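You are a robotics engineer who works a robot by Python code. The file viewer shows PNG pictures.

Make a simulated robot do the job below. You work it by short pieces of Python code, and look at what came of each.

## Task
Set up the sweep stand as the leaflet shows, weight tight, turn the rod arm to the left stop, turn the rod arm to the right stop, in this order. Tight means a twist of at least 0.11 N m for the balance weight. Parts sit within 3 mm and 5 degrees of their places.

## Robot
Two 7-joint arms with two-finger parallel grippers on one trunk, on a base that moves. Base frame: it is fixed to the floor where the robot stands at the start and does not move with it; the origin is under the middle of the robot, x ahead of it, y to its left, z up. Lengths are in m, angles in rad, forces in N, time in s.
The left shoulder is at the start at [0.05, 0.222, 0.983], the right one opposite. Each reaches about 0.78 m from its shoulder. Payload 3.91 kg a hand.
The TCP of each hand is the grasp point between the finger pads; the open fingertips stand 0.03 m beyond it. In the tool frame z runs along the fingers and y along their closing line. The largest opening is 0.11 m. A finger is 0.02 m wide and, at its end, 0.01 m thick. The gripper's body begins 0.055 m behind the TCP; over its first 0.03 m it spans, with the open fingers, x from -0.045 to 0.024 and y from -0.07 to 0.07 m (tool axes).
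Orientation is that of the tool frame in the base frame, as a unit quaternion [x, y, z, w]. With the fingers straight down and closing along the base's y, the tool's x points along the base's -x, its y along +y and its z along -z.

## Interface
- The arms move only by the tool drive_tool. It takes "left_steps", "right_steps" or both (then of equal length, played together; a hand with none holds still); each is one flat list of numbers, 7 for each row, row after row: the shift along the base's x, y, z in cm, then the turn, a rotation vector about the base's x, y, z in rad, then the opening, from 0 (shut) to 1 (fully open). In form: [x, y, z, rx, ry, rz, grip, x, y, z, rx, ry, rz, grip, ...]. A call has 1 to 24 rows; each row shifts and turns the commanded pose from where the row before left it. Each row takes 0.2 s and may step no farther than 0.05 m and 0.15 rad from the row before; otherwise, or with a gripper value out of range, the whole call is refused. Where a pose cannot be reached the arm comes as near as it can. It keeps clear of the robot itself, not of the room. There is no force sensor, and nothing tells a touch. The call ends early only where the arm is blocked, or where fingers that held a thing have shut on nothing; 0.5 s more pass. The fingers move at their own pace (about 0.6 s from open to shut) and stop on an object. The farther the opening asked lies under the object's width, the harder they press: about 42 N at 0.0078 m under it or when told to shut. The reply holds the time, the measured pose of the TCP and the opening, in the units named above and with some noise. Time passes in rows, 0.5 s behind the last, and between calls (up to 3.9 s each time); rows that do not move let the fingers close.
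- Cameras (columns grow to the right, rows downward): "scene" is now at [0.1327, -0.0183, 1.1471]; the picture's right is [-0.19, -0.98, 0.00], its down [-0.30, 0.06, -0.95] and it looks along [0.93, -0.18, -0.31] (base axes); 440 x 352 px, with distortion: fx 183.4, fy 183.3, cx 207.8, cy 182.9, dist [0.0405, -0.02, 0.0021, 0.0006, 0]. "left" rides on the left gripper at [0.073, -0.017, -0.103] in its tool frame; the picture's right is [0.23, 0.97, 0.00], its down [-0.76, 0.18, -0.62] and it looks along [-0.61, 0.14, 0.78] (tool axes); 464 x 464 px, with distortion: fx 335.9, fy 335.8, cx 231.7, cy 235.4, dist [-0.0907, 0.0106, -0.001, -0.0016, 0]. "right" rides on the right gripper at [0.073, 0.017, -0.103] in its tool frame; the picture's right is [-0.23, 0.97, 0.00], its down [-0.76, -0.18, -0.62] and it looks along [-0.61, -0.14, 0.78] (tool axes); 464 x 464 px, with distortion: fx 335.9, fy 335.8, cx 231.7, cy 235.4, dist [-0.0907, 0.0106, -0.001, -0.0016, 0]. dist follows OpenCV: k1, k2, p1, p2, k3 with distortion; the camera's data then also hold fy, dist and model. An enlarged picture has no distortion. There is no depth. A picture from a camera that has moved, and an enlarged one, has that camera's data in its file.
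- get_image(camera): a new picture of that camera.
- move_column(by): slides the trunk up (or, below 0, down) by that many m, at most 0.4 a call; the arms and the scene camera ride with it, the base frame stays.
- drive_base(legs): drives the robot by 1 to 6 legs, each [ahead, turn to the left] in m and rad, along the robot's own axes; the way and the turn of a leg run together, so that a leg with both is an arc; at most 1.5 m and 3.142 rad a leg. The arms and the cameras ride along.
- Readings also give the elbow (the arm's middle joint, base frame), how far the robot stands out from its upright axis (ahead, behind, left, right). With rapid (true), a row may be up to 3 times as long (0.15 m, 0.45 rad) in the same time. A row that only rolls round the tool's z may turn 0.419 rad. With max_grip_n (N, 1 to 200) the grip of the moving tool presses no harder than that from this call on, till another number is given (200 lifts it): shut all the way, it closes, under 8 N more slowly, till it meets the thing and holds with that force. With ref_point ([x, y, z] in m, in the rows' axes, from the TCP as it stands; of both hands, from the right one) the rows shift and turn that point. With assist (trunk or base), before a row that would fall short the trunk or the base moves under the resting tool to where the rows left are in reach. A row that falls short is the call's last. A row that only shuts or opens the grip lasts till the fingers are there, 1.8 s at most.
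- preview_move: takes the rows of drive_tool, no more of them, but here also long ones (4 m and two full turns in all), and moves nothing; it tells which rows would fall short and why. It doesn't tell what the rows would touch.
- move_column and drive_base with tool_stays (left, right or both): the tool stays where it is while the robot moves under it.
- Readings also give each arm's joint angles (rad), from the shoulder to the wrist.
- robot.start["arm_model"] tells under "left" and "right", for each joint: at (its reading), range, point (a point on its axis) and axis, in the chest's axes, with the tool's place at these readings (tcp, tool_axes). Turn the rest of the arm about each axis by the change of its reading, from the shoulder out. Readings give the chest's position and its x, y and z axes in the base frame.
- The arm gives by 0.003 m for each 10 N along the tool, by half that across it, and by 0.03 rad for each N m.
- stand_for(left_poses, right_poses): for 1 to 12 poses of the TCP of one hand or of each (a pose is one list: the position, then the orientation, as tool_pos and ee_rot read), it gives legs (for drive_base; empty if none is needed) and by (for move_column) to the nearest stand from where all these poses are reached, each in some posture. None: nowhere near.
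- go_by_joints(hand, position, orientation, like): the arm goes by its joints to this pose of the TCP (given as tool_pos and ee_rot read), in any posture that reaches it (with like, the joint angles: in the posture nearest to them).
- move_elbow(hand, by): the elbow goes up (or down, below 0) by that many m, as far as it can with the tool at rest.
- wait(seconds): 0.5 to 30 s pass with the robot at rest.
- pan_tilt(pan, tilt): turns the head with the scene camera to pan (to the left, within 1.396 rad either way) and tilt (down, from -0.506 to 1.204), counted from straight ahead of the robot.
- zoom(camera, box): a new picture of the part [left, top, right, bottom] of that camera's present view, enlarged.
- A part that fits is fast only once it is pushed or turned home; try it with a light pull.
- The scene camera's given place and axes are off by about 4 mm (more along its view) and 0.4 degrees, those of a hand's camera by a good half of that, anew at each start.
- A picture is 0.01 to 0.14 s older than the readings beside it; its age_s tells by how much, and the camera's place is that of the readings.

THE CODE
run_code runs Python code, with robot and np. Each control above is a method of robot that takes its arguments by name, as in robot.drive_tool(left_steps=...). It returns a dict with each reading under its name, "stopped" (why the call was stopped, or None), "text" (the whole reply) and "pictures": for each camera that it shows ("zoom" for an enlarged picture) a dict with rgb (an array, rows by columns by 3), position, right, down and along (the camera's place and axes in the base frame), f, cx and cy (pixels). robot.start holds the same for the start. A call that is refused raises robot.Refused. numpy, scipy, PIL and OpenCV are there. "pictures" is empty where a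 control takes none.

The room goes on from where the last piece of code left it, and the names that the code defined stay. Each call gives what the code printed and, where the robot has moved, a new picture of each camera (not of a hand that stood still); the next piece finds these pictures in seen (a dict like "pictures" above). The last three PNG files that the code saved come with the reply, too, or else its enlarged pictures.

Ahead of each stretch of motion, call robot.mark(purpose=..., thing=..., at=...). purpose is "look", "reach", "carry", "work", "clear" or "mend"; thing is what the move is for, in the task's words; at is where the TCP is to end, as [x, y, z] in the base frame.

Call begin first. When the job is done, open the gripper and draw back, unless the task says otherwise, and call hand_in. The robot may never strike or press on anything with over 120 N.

Request:
begin()

```text
The code runs in /workdir/runs/start0.
time_s: 0.0
left_tool_pos: [0.3692, 0.1636, 1.1628]
left_ee_rot: [-0.001, 1.0, 0.0, 0.0]
left_opening: 0.1101
left_joint angles: [2.632, 0.483, -1.913, 1.288, -0.717, 2.011, -2.304]
left_elbow: [0.19, 0.3459, 1.219]
right_tool_pos: [0.3205, -0.116, 1.2079]
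right_ee_rot: [0.001, 1.0, 0.0, 0.0]
right_opening: 0.11
right_joint angles: [2.871, 0.29, -2.135, 1.19, -0.424, 2.011, -2.346]
right_elbow: [0.1371, -0.2922, 1.2612]
trunk travel left (down, up): [-0.225, 0.258]
robot x, y, heading: [0.0007, -0.0014, -0.004]
stands out: [0.417, 0.293, 0.416, 0.366]
chest position: [0.0003, -0.0004, 0.9819]
chest axes: [[1.0, 0.0, 0.0], [0.0, 1.0, 0.0], [0.0, 0.0, 1.0]]
head pan, tilt: [-0.195, 0.311]
at 0 s; pictures: scene, right, left
```

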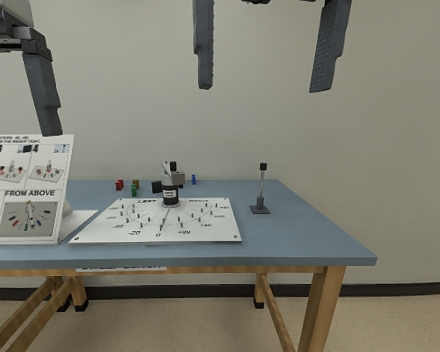

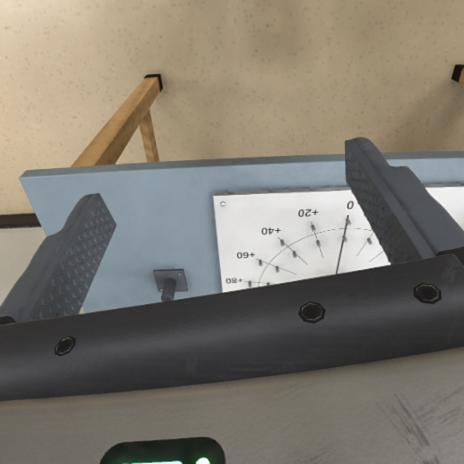

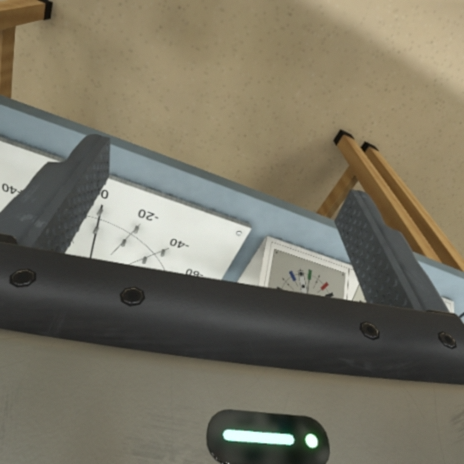

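```python
print(robot.start.keys())
print(robot.start['arm_model'])
import cv2
from PIL import Image
r=robot.zoom(camera='scene',box=[0,125,120,255])
r=robot.zoom(camera='scene',box=[100,145,210,225])
r=robot.zoom(camera='scene',box=[225,150,300,225])
print(r['text'])
print({k:v for k,v in r['pictures']['zoom'].items() if k!='rgb'}, r['pictures']['zoom']['rgb'].shape)
```

```text
dict_keys(['stopped', 'text', 'time_s', 'left_tool_pos', 'left_ee_rot', 'left_opening', 'left_joint angles', 'left_elbow', 'right_tool_pos', 'right_ee_rot', 'right_opening', 'right_joint angles', 'right_elbow', 'trunk travel left (down, up)', 'robot x, y, heading', 'stands out', 'chest position', 'chest axes', 'head pan, tilt', 'pictures', 'arm_model'])
{'left': {'at': [2.63196, 0.48381, -1.91253, 1.28858, -0.7182, 2.00992, -2.30418], 'range': [[-1.15192, 2.96706], [-0.40143, 2.56563], [-2.56563, 2.56563], [0.03491, 2.51327], [-2.86234, 2.86234], [-2.00713, 2.00713], [-3.00197, 3.00197]], 'point': [[0.05, 0.1578, 0.0], [0.05, 0.2222, 0.0], [0.0886, 0.2638, 0.069], [0.1887, 0.344, 0.2343], [0.25, 0.2957, 0.2872], [0.3688, 0.1642, 0.3705], [0.3688, 0.1641, 0.3155]], 'axis': [[0.0, -1.0, 0.0], [-0.8729, 0.0, 0.4879], [-0.4319, -0.4651, -0.7727], [0.7464, 0.2966, -0.5957], [-0.6066, 0.6715, -0.4256], [0.7422, 0.6702, -0.0004], [0.0, 0.0006, 1.0]], 'slides': [False, False, False, False, False, False, False], 'tcp': [0.3688, 0.164, 0.1805], 'tool_axes': [[-1.0, -0.001, 0.0], [-0.001, 1.0, -0.0006], [0.0, -0.0006, -1.0]]}, 'right': {'at': [2.87072, 0.2892, -2.13506, 1.19066, -0.42481, 2.00992, -2.3459], 'range': [[-1.15192, 2.96706], [-0.40143, 2.56563], [-2.56563, 2.56563], [0.03491, 2.51327], [-2.86234, 2.86234], [-2.00713, 2.00713], [-3.00197, 3.00197]], 'point': [[0.05, -0.1578, 0.0], [0.05, -0.2222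, 0.0], [0.0729, -0.2477, 0.0825], [0.1379, -0.2909, 0.2766], [0.1968, -0.2427, 0.3323], [0.3208, -0.1161, 0.4156], [0.3209, -0.1161, 0.3606]], 'axis': [[0.0, -1.0, 0.0], [0.9635, 0.0, -0.2675], [0.2564, -0.2852, 0.9235], [-0.7733, 0.5126, 0.3731], [0.6336, 0.6462, 0.4255], [-0.7141, 0.7001, 0.0001], [0.0001, 0.0003, -1.0]], 'slides': [False, False, False, False, False, False, False], 'tcp': [0.3209, -0.1161, 0.2256], 'tool_axes': [[-1.0, 0.0004, -0.0001], [0.0004, 1.0, 0.0003], [0.0001, 0.0003, -1.0]]}}
4.69 times; it has an f, cx and cy of its own
{'position': array([ 0.1327, -0.0183,  1.1471]), 'right': array([-0.1934, -0.9811,  0.    ]), 'down': array([-0.3004,  0.0592, -0.952 ]), 'along': array([ 0.934 , -0.1842, -0.3062]), 'f': 859.4, 'cx': -34.1, 'cy': 154.2, 'age_s': 0.035} (351, 440, 3)
at 0 s; pictures: 002_zoom.png, 003_zoom.png, 004_zoom.png
```

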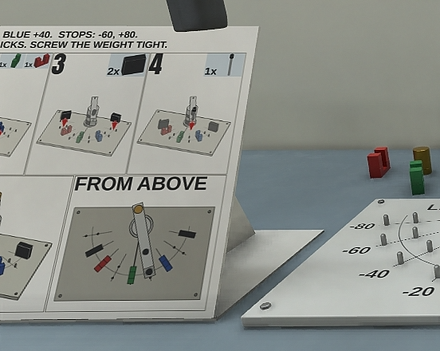

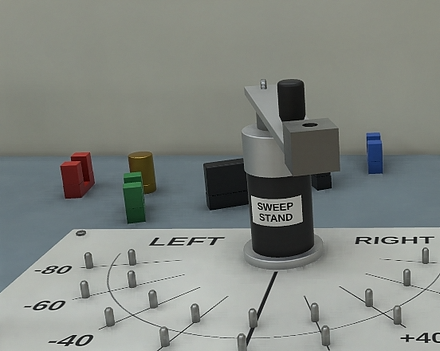

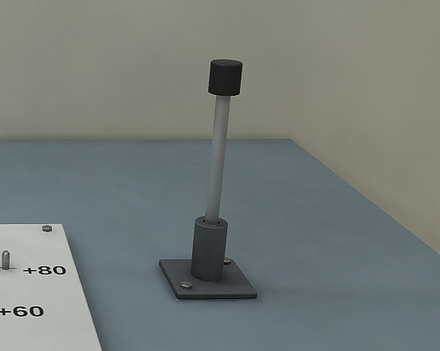

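```python
robot.mark(purpose='look',thing='leaflet',at=[0.3692, 0.1636, 1.1628])
r=robot.pan_tilt(pan=0.45,tilt=0.45)
print(r['text'])
```

```text
time_s: 1.4
left_tool_pos: [0.3692, 0.1636, 1.1628]
left_ee_rot: [-0.001, 1.0, 0.0, 0.0]
left_opening: 0.1101
left_joint angles: [2.632, 0.483, -1.913, 1.288, -0.719, 2.011, -2.304]
left_elbow: [0.19, 0.3459, 1.219]
right_tool_pos: [0.3205, -0.116, 1.2079]
right_ee_rot: [0.001, 1.0, 0.0, 0.0]
right_opening: 0.11
right_joint angles: [2.871, 0.29, -2.135, 1.19, -0.424, 2.011, -2.346]
right_elbow: [0.1371, -0.2922, 1.2612]
trunk travel left (down, up): [-0.225, 0.258]
robot x, y, heading: [0.0007, -0.0014, -0.004]
stands out: [0.417, 0.293, 0.416, 0.366]
chest position: [0.0003, -0.0004, 0.9819]
chest axes: [[1.0, 0.0, 0.0], [0.0, 1.0, 0.0], [0.0, 0.0, 1.0]]
head pan, tilt: [0.447, 0.45]
at 1 s; pictures: scene
```

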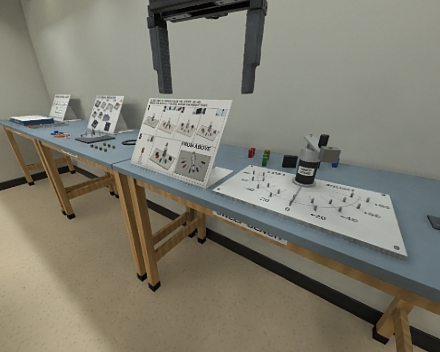

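```python
def zz(cam,box,name=None,scale=2):
    r=robot.zoom(camera=cam,box=box)
    p=r['pictures']['zoom']
    if name:
        im=Image.fromarray(p['rgb']); im=im.resize((im.width*scale,im.height*scale),Image.LANCZOS); im.save(name)
    return p
a=zz('scene',[125,90,240,195],'a.png')
b=zz('scene',[135,92,195,142],'b.png')
c=zz('scene',[177,95,237,145],'c.png')
```

```text
at 1 s; pictures: a.png, b.png, c.png
```

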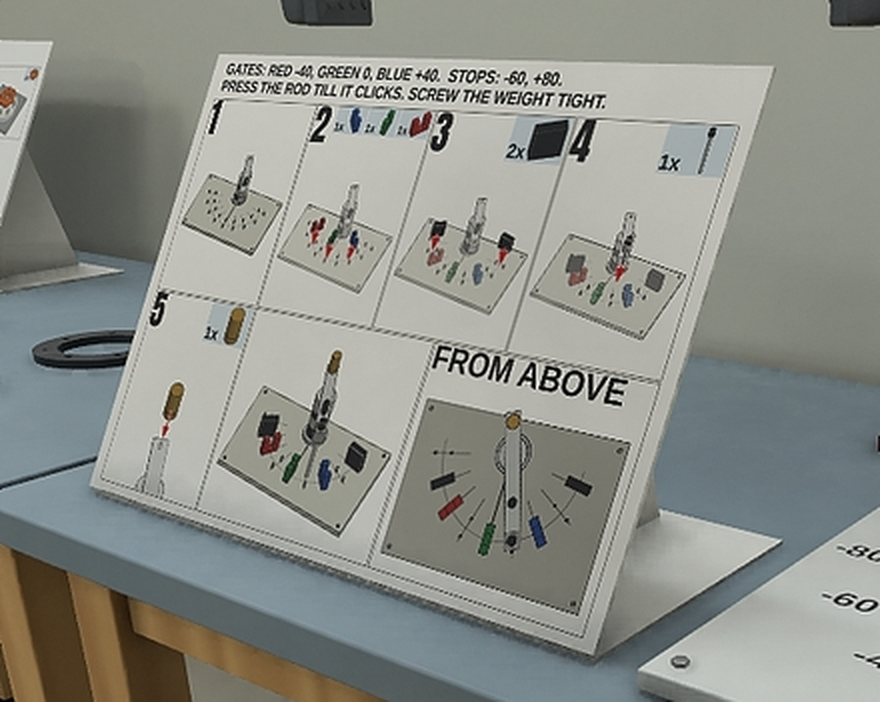

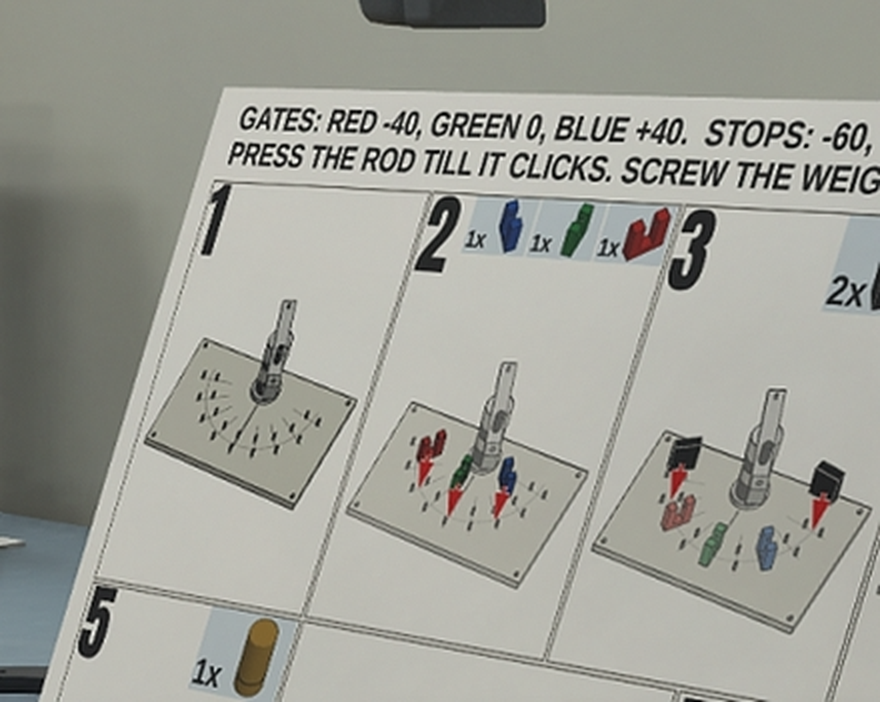

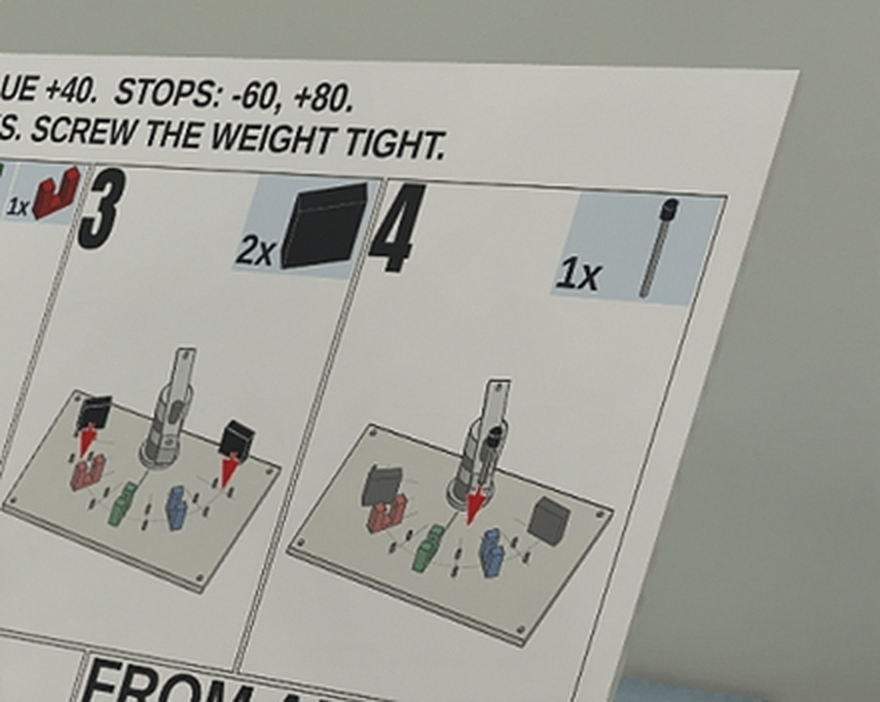

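```python
a=zz('scene',[125,128,175,173],'a.png')
b=zz('scene',[140,133,190,178],'b.png')
c=zz('scene',[168,140,222,190],'c.png')
```

```text
at 1 s; pictures: a.png, b.png, c.png
```

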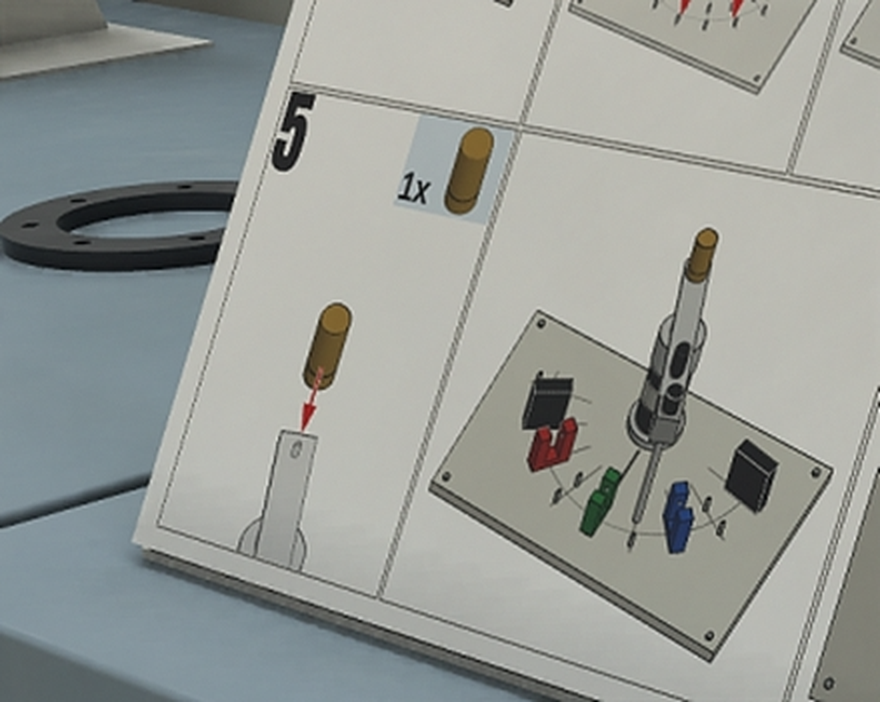

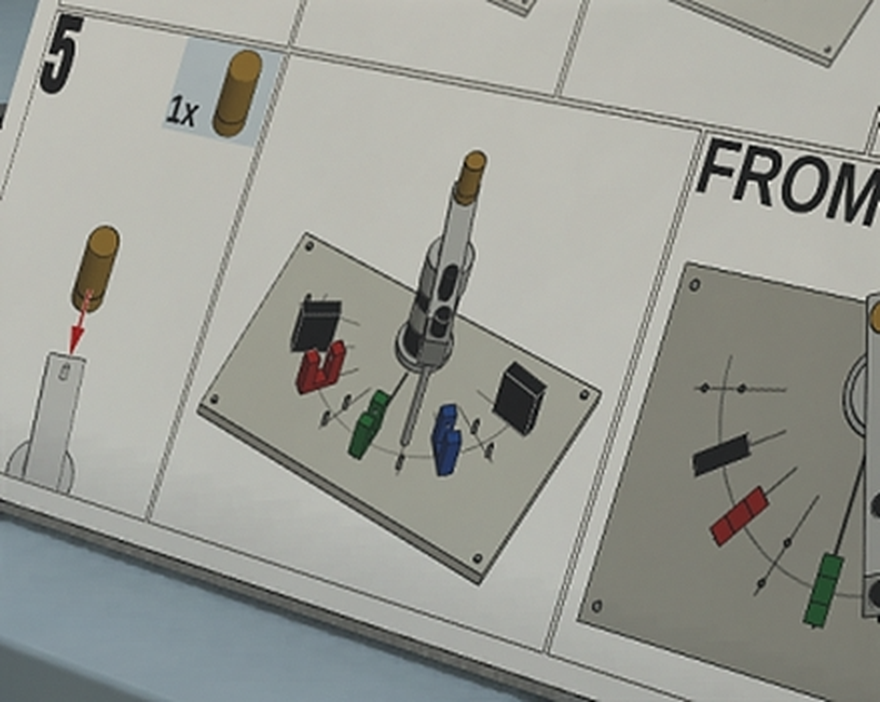

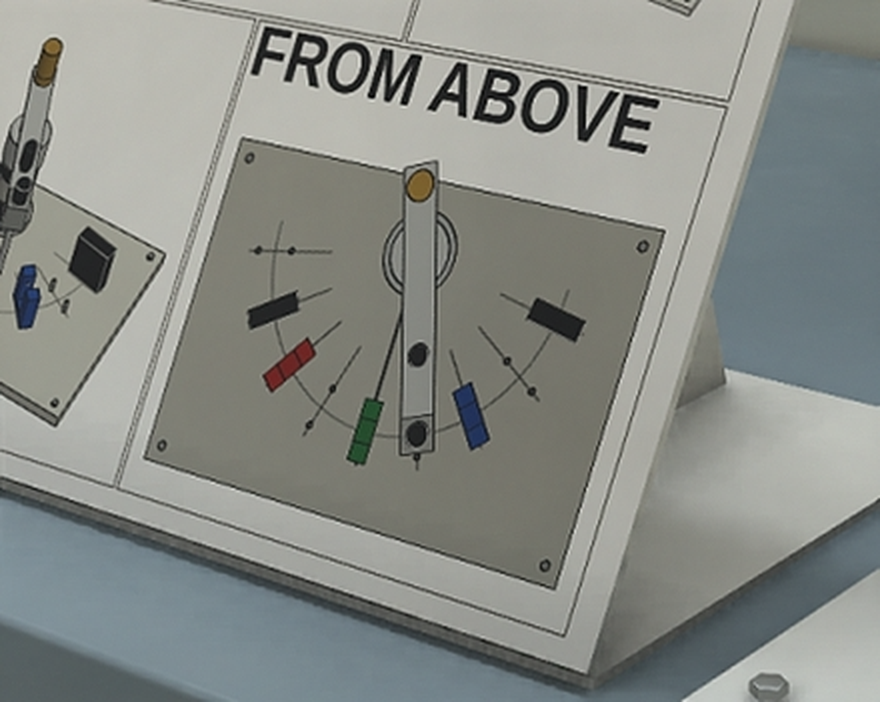

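```python
V={}
V['s0']=robot.start['pictures']['scene']; V['l0']=robot.start['pictures']['left']; V['r0']=robot.start['pictures']['right']
V['s1']=seen['scene']
V['s1a']=zz('scene',[205,150,305,230])
V['s1b']=zz('scene',[305,180,405,260])
V['s1c']=zz('scene',[240,115,320,179])
V['s1d']=zz('scene',[280,120,360,184])
robot.mark(purpose='look',thing='sweep stand',at=[0.3692, 0.1636, 1.1628])
r=robot.pan_tilt(pan=0.0,tilt=0.5)
```

```text
at 3 s; pictures: scene, 014_zoom.png, 015_zoom.png, 016_zoom.png
```

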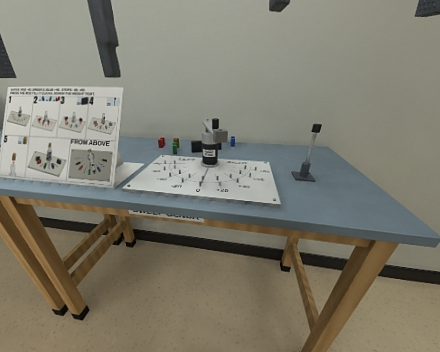

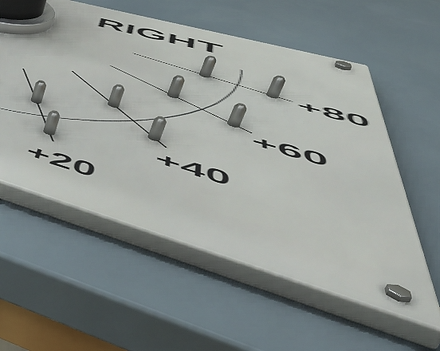

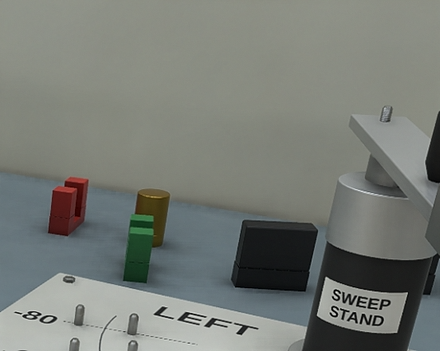

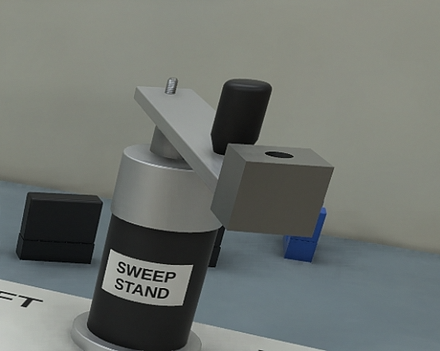

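```python
V['s2']=seen['scene']
for k in ['s0','s1','s2','l0','r0']:
    print(k,{a:b for a,b in V[k].items() if a!='rgb'})
V['s2a']=zz('scene',[120,135,210,207],'a.png')
V['s2b']=zz('scene',[195,140,285,212],'b.png')
V['s2c']=zz('scene',[150,100,240,172],'c.png')
for k in ['s2a','s2b','s2c']:
    print(k,{a:b for a,b in V[k].items() if a!='rgb'},V[k]['rgb'].shape)
```

```text
s0 {'position': array([ 0.1327, -0.0183,  1.1471]), 'right': array([-0.1934, -0.9811,  0.    ]), 'down': array([-0.3004,  0.0592, -0.952 ]), 'along': array([ 0.934 , -0.1842, -0.3062]), 'f': 183.4, 'cx': 207.8, 'cy': 182.9, 'fy': 183.3, 'dist': array([ 0.0405, -0.02  ,  0.0021,  0.0006,  0.    ]), 'model': 'radial', 'age_s': 0.035}
s1 {'position': array([0.1238, 0.0403, 1.1341]), 'right': array([ 0.4328, -0.9015,  0.    ]), 'down': array([-0.392 , -0.1882, -0.9005]), 'along': array([ 0.8118,  0.3898, -0.4349]), 'f': 183.4, 'cx': 207.8, 'cy': 182.9, 'fy': 183.3, 'dist': array([ 0.0405, -0.02  ,  0.0021,  0.0006,  0.    ]), 'model': 'radial', 'age_s': 0.033}
s2 {'position': array([1.3210e-01, 2.0000e-04, 1.1296e+00]), 'right': array([ 0.0018, -1.    ,  0.    ]), 'down': array([-4.777e-01, -8.000e-04, -8.785e-01]), 'along': array([ 0.8785,  0.0016, -0.4777]), 'f': 183.4, 'cx': 207.8, 'cy': 182.9, 'fy': 183.3, 'dist': array([ 0.0405, -0.02  ,  0.0021,  0.0006,  0.    ]), 'model': 'radial', 'age_s': 0.034}
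l0 {'position': array([0.2956, 0.1474, 1.2657]), 'right': array([-0.2285,  0.9735, -0.0022]), 'down': array([0.7618, 0.1802, 0.6222]), 'along': array([ 0.6061,  0.1405, -0.7828]), 'f': 335.9, 'cx': 231.7, 'cy': 235.4, 'fy': 335.8, 'dist': array([-0.0907,  0.0106, -0.001 , -0.0016,  0.    ]), 'model': 'radial', 'age_s': 0.016}
r0 {'position': array([ 0.2473, -0.0992,  1.3111]), 'right': array([ 0.2276,  0.9738, -0.0013]), 'down': array([ 0.7617, -0.1772,  0.6233]), 'along': array([ 0.6067, -0.1429, -0.782 ]), 'f': 335.9, 'cx': 231.7, 'cy': 235.4, 'fy': 335.8, 'dist': array([-0.0907,  0.0106, -0.001 , -0.0016,  0.    ]), 'model': 'radial', 'age_s': 0.019}
s2a {'position': array([1.3210e-01, 2.0000e-04, 1.1296e+00]), 'right': array([ 0.0018, -1.    ,  0.    ]), 'down': array([-4.777e-01, -8.000e-04, -8.785e-01]), 'along': array([ 0.8785,  0.0016, -0.4777]), 'f': 893.7, 'cx': 427.1, 'cy': 233.1, 'age_s': 0.034} (351, 440, 3)
s2b {'position': array([1.3210e-01, 2.0000e-04, 1.1296e+00]), 'right': array([ 0.0018, -1.    ,  0.    ]), 'down': array([-4.777e-01, -8.000e-04, -8.785e-01]), 'along': array([ 0.8785,  0.0016, -0.4777]), 'f': 893.7, 'cx': 64.3, 'cy': 209.0, 'age_s': 0.034} (351, 440, 3)
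s2c {'position': array([1.3210e-01, 2.0000e-04, 1.1296e+00]), 'right': array([ 0.0018, -1.    ,  0.    ]), 'down': array([-4.777e-01, -8.000e-04, -8.785e-01]), 'along': array([ 0.8785,  0.0016, -0.4777]), 'f': 897.1, 'cx': 282.4, 'cy': 403.9, 'age_s': 0.034} (351, 440, 3)
at 3 s; pictures: a.png, b.png, c.png
```

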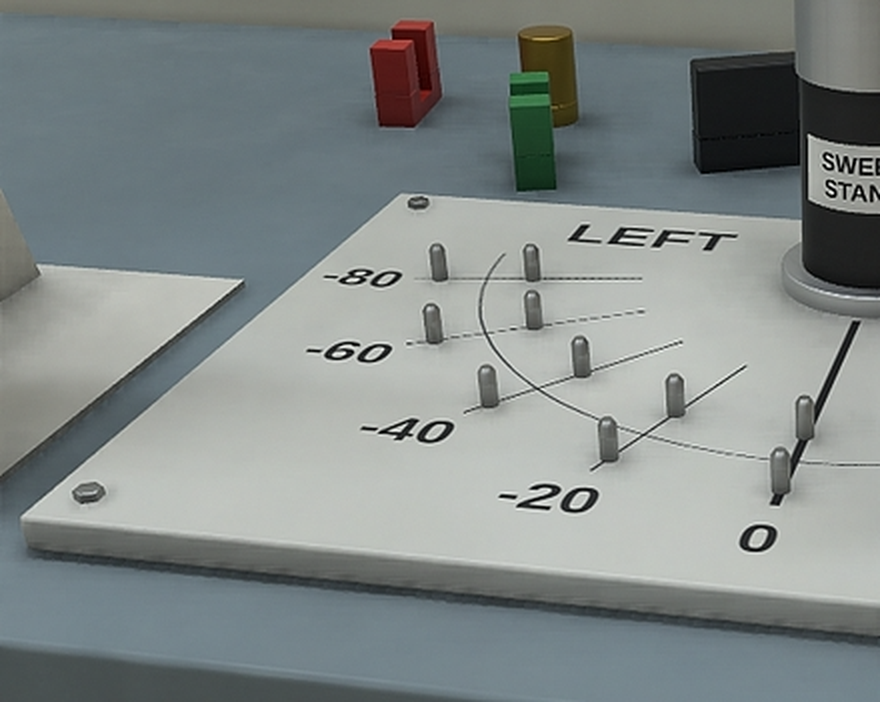

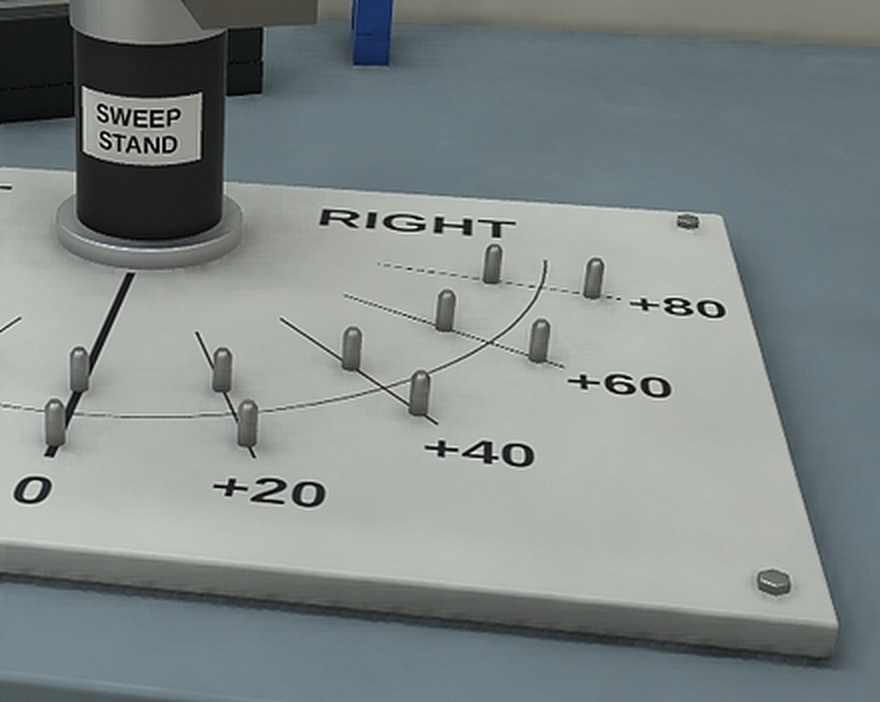

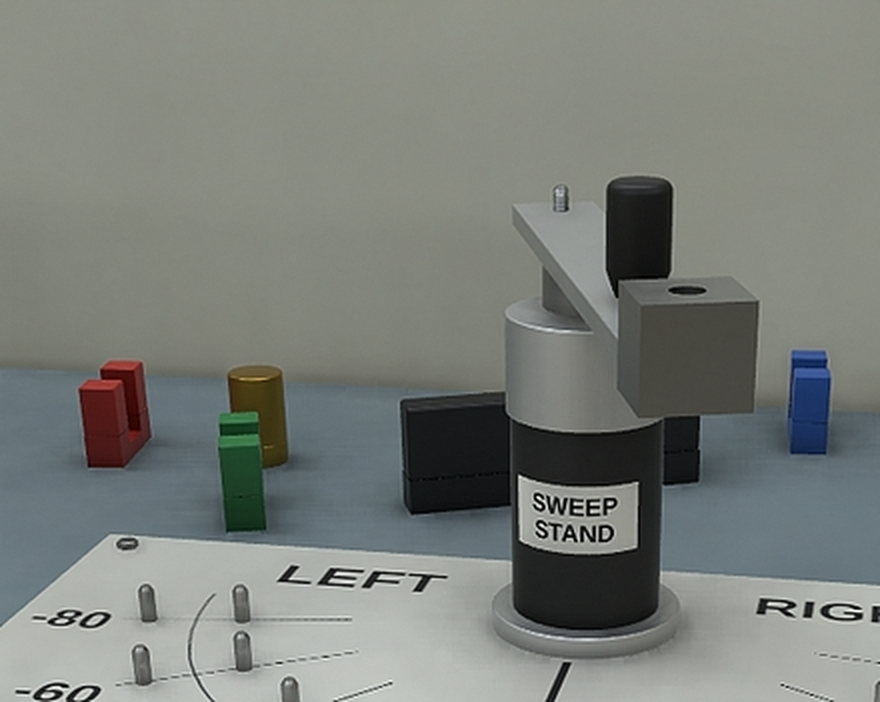

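```python
V['r0a']=zz('right',[205,170,385,350],'a.png')
V['l0a']=zz('left',[80,150,260,330],'b.png')
V['r0b']=zz('right',[130,230,220,320],'c.png')
for k in ['r0a','l0a','r0b']:
    print(k,{a:b for a,b in V[k].items() if a!='rgb'},V[k]['rgb'].shape)
```

```text
r0a {'position': array([ 0.2473, -0.0992,  1.3111]), 'right': array([ 0.2276,  0.9737, -0.0013]), 'down': array([ 0.7616, -0.1772,  0.6233]), 'along': array([ 0.6067, -0.1429, -0.782 ]), 'f': 839.7, 'cx': 67.2, 'cy': 167.3, 'age_s': 0.018} (464, 464, 3)
l0a {'position': array([0.2956, 0.1474, 1.2657]), 'right': array([-0.2285,  0.9735, -0.0022]), 'down': array([0.7618, 0.1802, 0.6222]), 'along': array([ 0.6061,  0.1405, -0.7828]), 'f': 844.6, 'cx': 391.3, 'cy': 219.4, 'age_s': 0.015} (464, 464, 3)
r0b {'position': array([ 0.2473, -0.0992,  1.3111]), 'right': array([ 0.2276,  0.9737, -0.0013]), 'down': array([ 0.7616, -0.1772,  0.6233]), 'along': array([ 0.6067, -0.1429, -0.782 ]), 'f': 1705.8, 'cx': 523.4, 'cy': 27.5, 'age_s': 0.018} (464, 464, 3)
at 3 s; pictures: a.png, b.png, c.png
```

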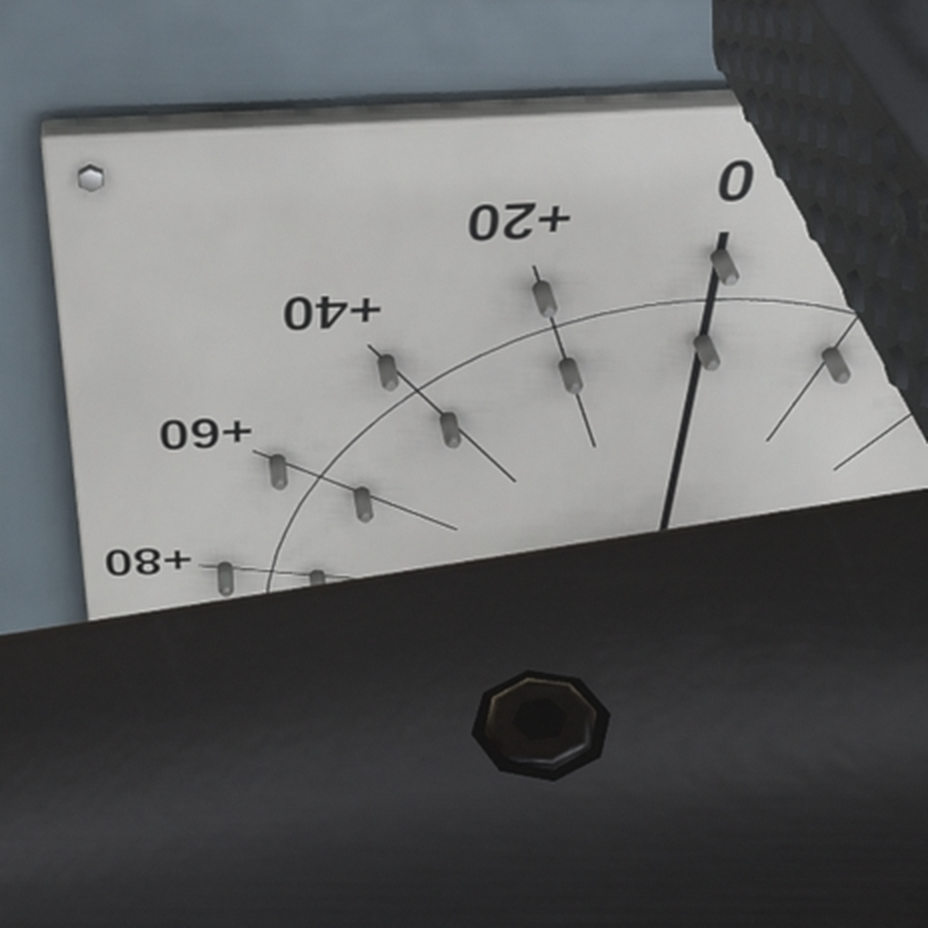

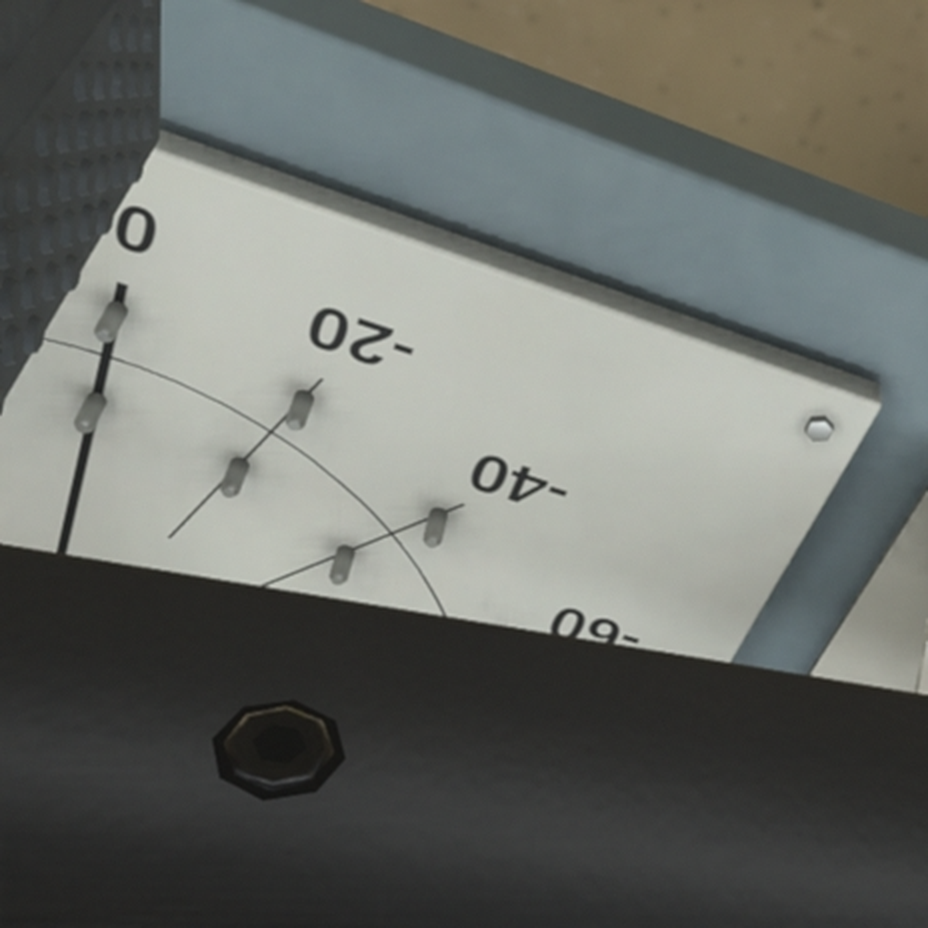

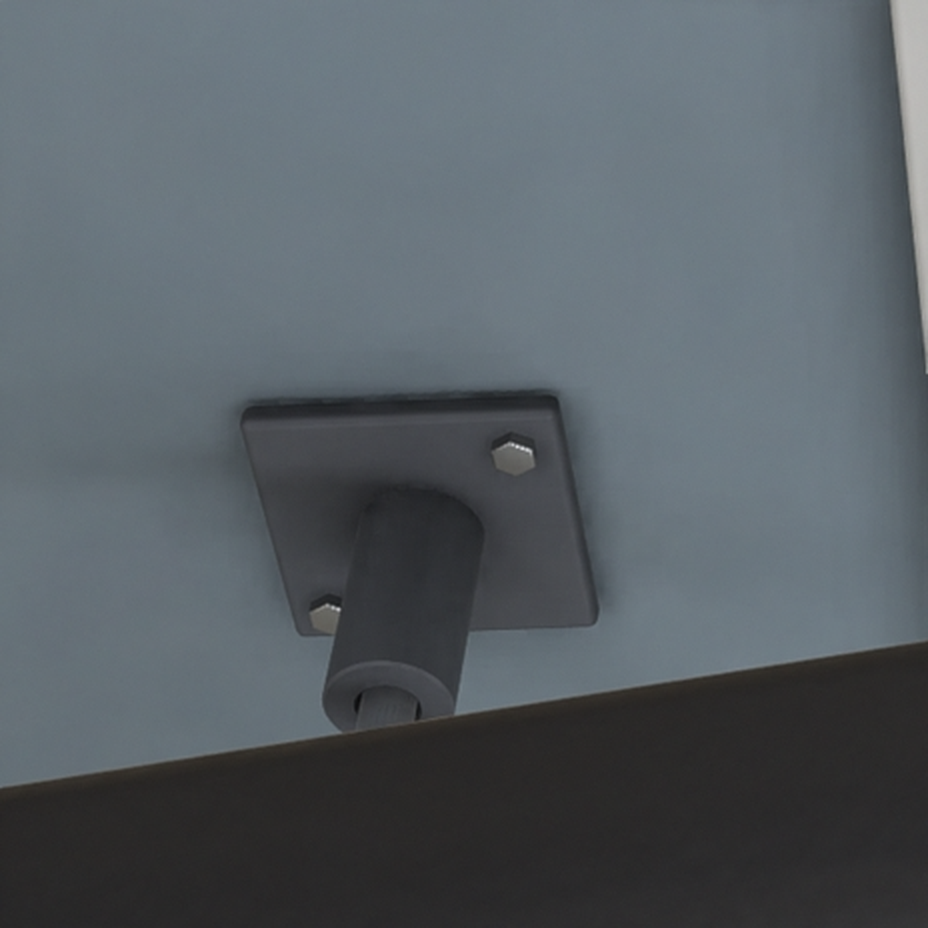

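```python
from scipy.spatial.transform import Rotation as Rot
from scipy.optimize import least_squares
np.set_printoptions(precision=4,suppress=True,linewidth=160)
def camR(p):
    R=np.stack([p['right'],p['down'],p['along']],1)
    u,s,vt=np.linalg.svd(R); return u@vt
def ray(p,u,v,s=1):
    u=(u+0.5)/s-0.5; v=(v+0.5)/s-0.5
    K=np.array([[p['f'],0,p['cx']],[0,p.get('fy',p['f']),p['cy']],[0,0,1]])
    if 'dist' in p:
        xy=cv2.undistortPoints(np.array([[[u,v]]],float),K,np.array(p['dist'],float))[0,0]
    else: xy=np.array([(u-p['cx'])/p['f'],(v-p['cy'])/p['f']])
    d=camR(p)@np.array([xy[0],xy[1],1]); return np.array(p['position'],float),d/np.linalg.norm(d)
def proj(p,P,s=1):
    P=np.atleast_2d(np.array(P,float)); q=(P-p['position'])@camR(p)
    K=np.array([[p['f'],0,p['cx']],[0,p.get('fy',p['f']),p['cy']],[0,0,1]])
    uv=cv2.projectPoints(q,np.zeros(3),np.zeros(3),K,np.array(p.get('dist',np.zeros(5)),float))[0][:,0]
    return (uv+0.5)*s-0.5
def onz(p,u,v,z,s=1):
    o,d=ray(p,u,v,s); return o+d*(z-o[2])/d[2]
def tri(obs,s=2):
    A=np.zeros((3,3));b=np.zeros(3);rs=[]
    for p,u,v in obs:
        o,d=ray(V[p] if isinstance(p,str) else p,u,v,s);M=np.eye(3)-np.outer(d,d);A+=M;b+=M@o;rs.append((o,M))
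    X=np.linalg.solve(A,b); return X,[round(1000*np.linalg.norm(M@(X-o)),1) for o,M in rs]
print('0 end',tri([('r0a',724,233),('l0a',121,284),('s2a',776,504),('s2b',50,456)]))
print('0 end',tri([('r0a',724,233),('l0a',121,284)]))
print('-20 in',tri([('r0a',767,440),('l0a',169,537),('s2a',746,366)]))
print('-20 in',tri([('r0a',767,440),('l0a',169,537)]))
print('+20 out',tri([('r0a',534,266),('s2b',254,457)]))
print('+20 in',tri([('r0a',595,446),('s2b',197,332)]))
print('+40 out',tri([('r0a',369,345),('s2b',437,424)]))
print('+40 in',tri([('r0a',515,481),('s2b',281,319)]))
print('+60 in',tri([('r0a',457,529),('s2b',344,295)]))
print('-40 out',tri([('l0a',464,505),('s2a',464,412)]))
print('cornerR',tri([('r0a',41,137),('s2b',838,627)]))
print('cornerL',tri([('l0a',881,404),('s2a',21,517)]))
```

```text
0 end (array([0.5997, 0.0221, 0.8608]), [np.float64(6.2), np.float64(1.9), np.float64(3.0), np.float64(3.1)])
0 end (array([0.6079, 0.019 , 0.848 ]), [np.float64(0.7), np.float64(0.7)])
-20 in (array([0.6983, 0.0353, 0.8588]), [np.float64(5.0), np.float64(2.1), np.float64(4.8)])
-20 in (array([0.7081, 0.0333, 0.847 ]), [np.float64(0.7), np.float64(0.7)])
+20 out (array([ 0.6018, -0.0411,  0.8589]), [np.float64(4.6), np.float64(4.6)])
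+20 in (array([ 0.6881, -0.0264,  0.8593]), [np.float64(4.5), np.float64(4.5)])
+40 out (array([ 0.6233, -0.0998,  0.8587]), [np.float64(4.6), np.float64(4.6)])
+40 in (array([ 0.6997, -0.0563,  0.8589]), [np.float64(4.5), np.float64(4.5)])
+60 in (array([ 0.7195, -0.0803,  0.8592]), [np.float64(4.3), np.float64(4.3)])
-40 out (array([0.6526, 0.1284, 0.8669]), [np.float64(0.2), np.float64(0.2)])
cornerR (array([ 0.518 , -0.1896,  0.8558]), [np.float64(4.2), np.float64(4.2)])
cornerL (array([0.5843, 0.2445, 0.867 ]), [np.float64(0.5), np.float64(0.5)])
at 3 s; pictures: none, as the robot has not moved
```

```python
zt=0.848; zp=0.86
p=V['s2c']
for n,(u,v) in dict(red_fl=(88,466),red_fr=(126,466),red_br=(150,440),green_fl=(226,530),green_fr=(266,529),wt=(262,465),st1_fl=(408,513),st2_r=(699,482),blue_l=(790,452),blue_r=(826,452),tback1=(0,368),tback2=(879,412)).items():
    print(n,onz(p,u,v,zt,2))
print('axis',onz(p,587,620,zp+0.005,2))
print('plate bl',onz(p,110,535,zp,2), 'br',onz(V['s2b'],722,214,zp,2))
p=V['s2']
for n,(u,v) in dict(e1=(0,188),e2=(438,238),hold=(303,177),leaf=(113,187),leaf2=(142,163)).items():
    print(n,onz(p,u,v,zt))
for n,(u,v) in dict(leg1=(79,316),leg2=(131,245),leg3=(285,270)).items():
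    print(n,onz(p,u,v,0))
V['s2d']=zz('scene',[270,115,350,185],'a.png')
V['s2e']=zz('scene',[150,125,200,165],'b.png')
V['s2f']=zz('scene',[190,112,245,156],'c.png')
```

```text
red_fl [1.0122 0.2434 0.848 ]
red_fr [1.0122 0.2241 0.848 ]
red_br [1.0565 0.2211 0.848 ]
green_fl [0.9175 0.1576 0.848 ]
green_fr [0.9189 0.1394 0.848 ]
wt [1.014  0.1555 0.848 ]
st1_fl [0.9411 0.0758 0.848 ]
st2_r [ 0.9873 -0.0643  0.848 ]
blue_l [ 1.0362 -0.1145  0.848 ]
blue_r [ 1.0362 -0.1331  0.848 ]
tback1 [1.2013 0.3406 0.848 ]
tback2 [ 1.1093 -0.1716  0.848 ]
axis [ 0.7695 -0.0069  0.865 ]
plate bl [0.8775 0.2005 0.86  ] br [ 0.7995 -0.2357  0.86  ]
e1 [0.6196 0.6289 0.848 ]
e2 [ 0.4161 -0.4724  0.848 ]
hold [ 0.6931 -0.3209  0.848 ]
leaf [0.6238 0.2917 0.848 ]
leaf2 [0.8166 0.2645 0.848 ]
leg1 [0.6858 0.7072 0.    ]
leg2 [1.1831 0.6088 0.    ]
leg3 [ 0.9664 -0.5253  0.    ]
at 3 s; pictures: a.png, b.png, c.png
```

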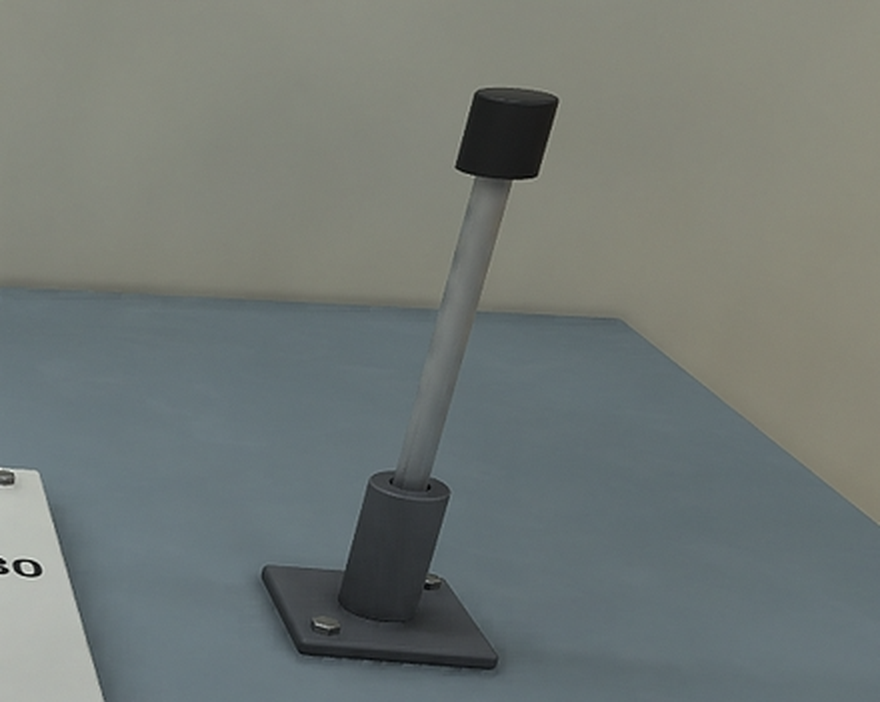

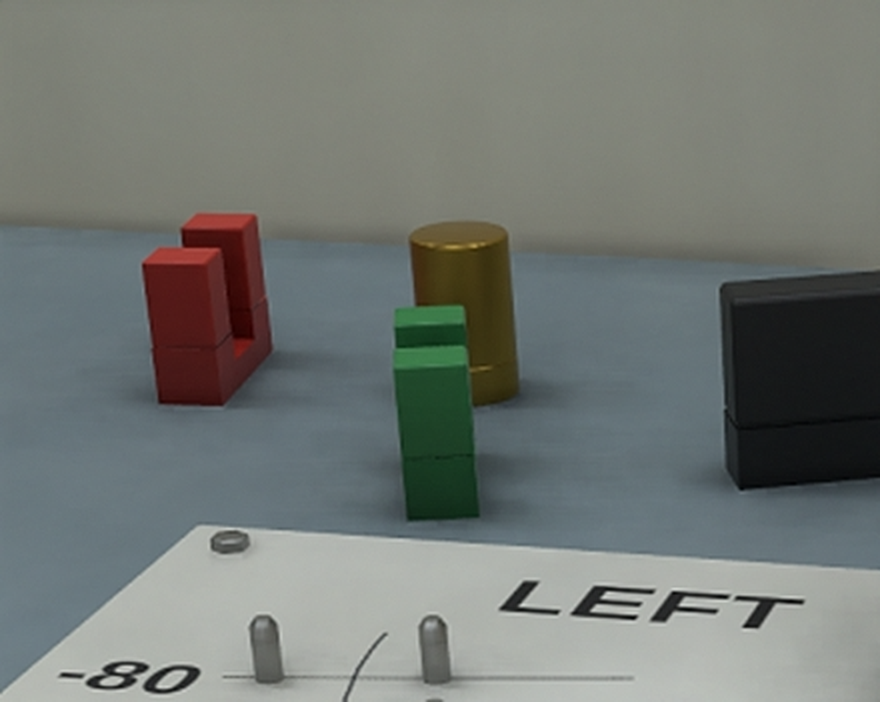

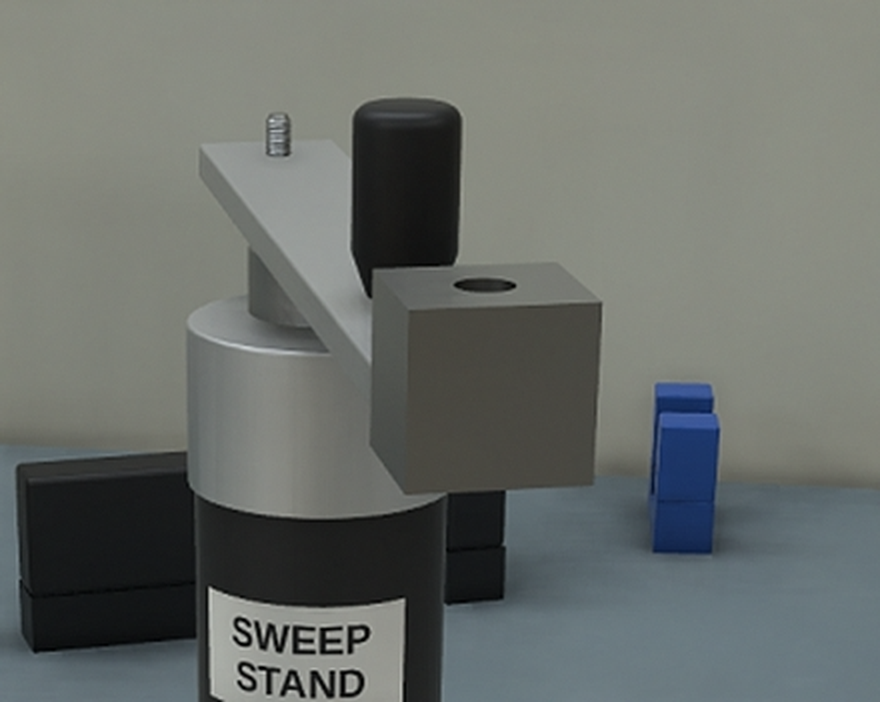

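```python
robot.mark(purpose='look',thing='room for the base at the bench',at=[0.3692, 0.1636, 1.1628])
r=robot.pan_tilt(pan=0.0,tilt=1.2)
```

```text
at 4 s; pictures: scene
```

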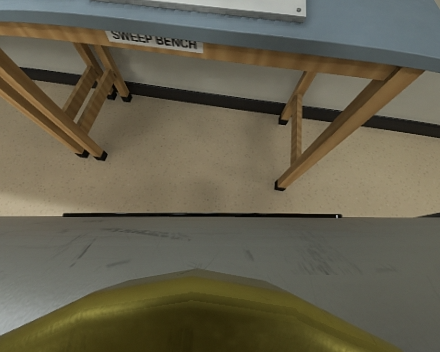

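```python
V['s3']=seen['scene']; p=V['s3']; print(p['position'])
print('legs',onz(p,279,189,0),onz(p,103,159,0),onz(p,283,124,0))
for z in [1.06,1.04,1.02,1.0,0.95,0.9,0.3,0.2]: print(z,onz(p,207,214,z),onz(p,63,215,z),onz(p,341,215,z))
def toolR(yaw,tilt,roll=0):
    # yaw: heading of the tool's x (camera side), tilt: fingers lean toward that heading (deg)
    R0=np.array([[1,0,0],[0,-1,0],[0,0,-1.]])
    return Rot.from_euler('z',yaw,degrees=True).as_matrix()@Rot.from_euler('y',-tilt,degrees=True).as_matrix()@R0@Rot.from_euler('z',roll,degrees=True).as_matrix()
def pose7(P,R): return [float(x) for x in list(P)+list(Rot.from_matrix(R).as_quat())]
for t in [0,10,20,30,40]:
    try:
        r=robot.stand_for(right_poses=[pose7([1.065,-0.127,0.885],toolR(-5,t))])
        print(t,r['text'])
    except Exception as e: print(t,e)
```

```text
[0.0963 0.0001 1.0752]
legs [ 0.4737 -0.4385  0.    ] [0.6807 0.6882 0.    ] [ 0.9642 -0.5332  0.    ]
1.06 [0.0994 0.0002 1.06  ] [0.0994 0.012  1.06  ] [ 0.0994 -0.0108  1.06  ]
1.04 [0.1035 0.0003 1.04  ] [0.1034 0.0276 1.04  ] [ 0.1035 -0.0251  1.04  ]
1.02 [0.1076 0.0004 1.02  ] [0.1074 0.0432 1.02  ] [ 0.1076 -0.0395  1.02  ]
1.0 [0.1117 0.0005 1.    ] [0.1115 0.0589 1.    ] [ 0.1117 -0.0538  1.    ]
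0.95 [0.1219 0.0007 0.95  ] [0.1216 0.0979 0.95  ] [ 0.1219 -0.0897  0.95  ]
0.9 [0.1322 0.0009 0.9   ] [0.1317 0.137  0.9   ] [ 0.1321 -0.1256  0.9   ]
0.3 [0.255  0.0038 0.3   ] [0.2528 0.6058 0.3   ] [ 0.2547 -0.5559  0.3   ]
0.2 [0.2755 0.0042 0.2   ] [0.273  0.6839 0.2   ] [ 0.2751 -0.6276  0.2   ]
0 legs: None
by: None
10 legs: [[0.3, 0.0], [0.0, 1.047]]
by: 0.0
20 legs: [[0.3, 0.0], [0.0, 1.047]]
by: 0.0
30 legs: [[0.3, 0.0], [0.0, 1.047]]
by: 0.0
40 legs: [[0.3, 0.0], [0.0, 1.047]]
by: 0.0
at 4 s; pictures: scene
```

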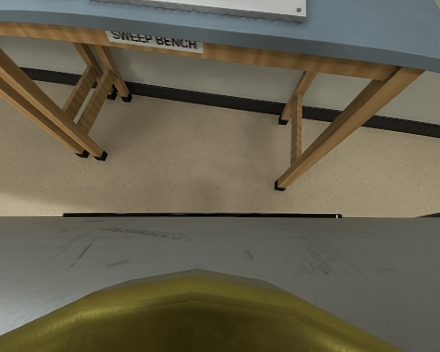

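```python
def onplane(p,u,v,P0,n,s=1):
    o,d=ray(p,u,v,s); n=np.array(n,float); return o+d*((np.array(P0)-o)@n)/(d@n)
th=np.radians(-10.3); ex=np.array([np.cos(th),np.sin(th),0]); ey=np.array([-np.sin(th),np.cos(th),0])
L0=onz(V['s2'],113,187,zt)
print('leaf top',onplane(V['s2'],123,88,L0,ey),onplane(V['s1'],232,100,L0,ey), onz(V['s1'],205,188,zt))
p=V['s2e']
b=onz(p,190,403,zt,2); print('red',b,onplane(p,178,263,b,[1,0,0],2),onplane(p,183,347,b,[1,0,0],2),onz(p,160,403,zt,2),onz(p,222,404,zt,2),onz(p,272,350,zt,2))
b=onz(p,442,517,zt,2); print('green',b,onplane(p,432,365,b,[1,0,0],2))
b=onz(p,475,403,zt,2); print('wt',b,onplane(p,460,247,b,[1,0,0],2))
b=onz(p,742,489,zt,2); print('st',b,onplane(p,733,304,b,[1,0,0],2))
p=V['s2f']
A=np.array([0.77,-0.005,0]); a=np.radians(9.7); n=np.array([-np.sin(a),np.cos(a),0])
for nm,(u,v) in dict(hole=(485,285),stud=(278,154),studtop=(278,113),knob=(407,106)).items(): print(nm,onplane(p,u,v,A,n,2))
print(onplane(p,408,310,[0.605,0,0],[1,0,0],2),onplane(p,601,302,[0.608,0,0],[1,0,0],2),onplane(p,406,493,[0.605,0,0],[1,0,0],2))
r=robot.preview_move(left_steps=[5,0,-10,0,0,0.5,1]); print(r)
```

```text
leaf top [0.7767 0.2639 1.1139] [0.7785 0.2636 1.1155] [0.6179 0.2881 0.848 ]
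red [1.011  0.2342 0.848 ] [1.011  0.2327 0.8878] [1.011  0.2342 0.8641] [1.011  0.2427 0.848 ] [1.0101 0.225  0.848 ] [1.0615 0.2214 0.848 ]
green [0.9172 0.1484 0.848 ] [0.9172 0.1475 0.8879]
wt [1.0112 0.154  0.848 ] [1.0112 0.1545 0.8923]
st [0.9388 0.0732 0.848 ] [0.9388 0.0735 0.8972]
hole [ 0.6162 -0.0313  1.0228]
stud [0.8175 0.0031 1.0074]
studtop [0.8174 0.0031 1.0163]
knob [ 0.6794 -0.0205  1.0403]
[ 0.605  -0.0184  1.0214] [ 0.608  -0.0494  1.022 ] [ 0.605  -0.0187  0.9918]
{'stopped': None, 'text': 'every row is in reach', 'every row is in reach': '', 'pictures': {}}
at 4 s; pictures: scene
```

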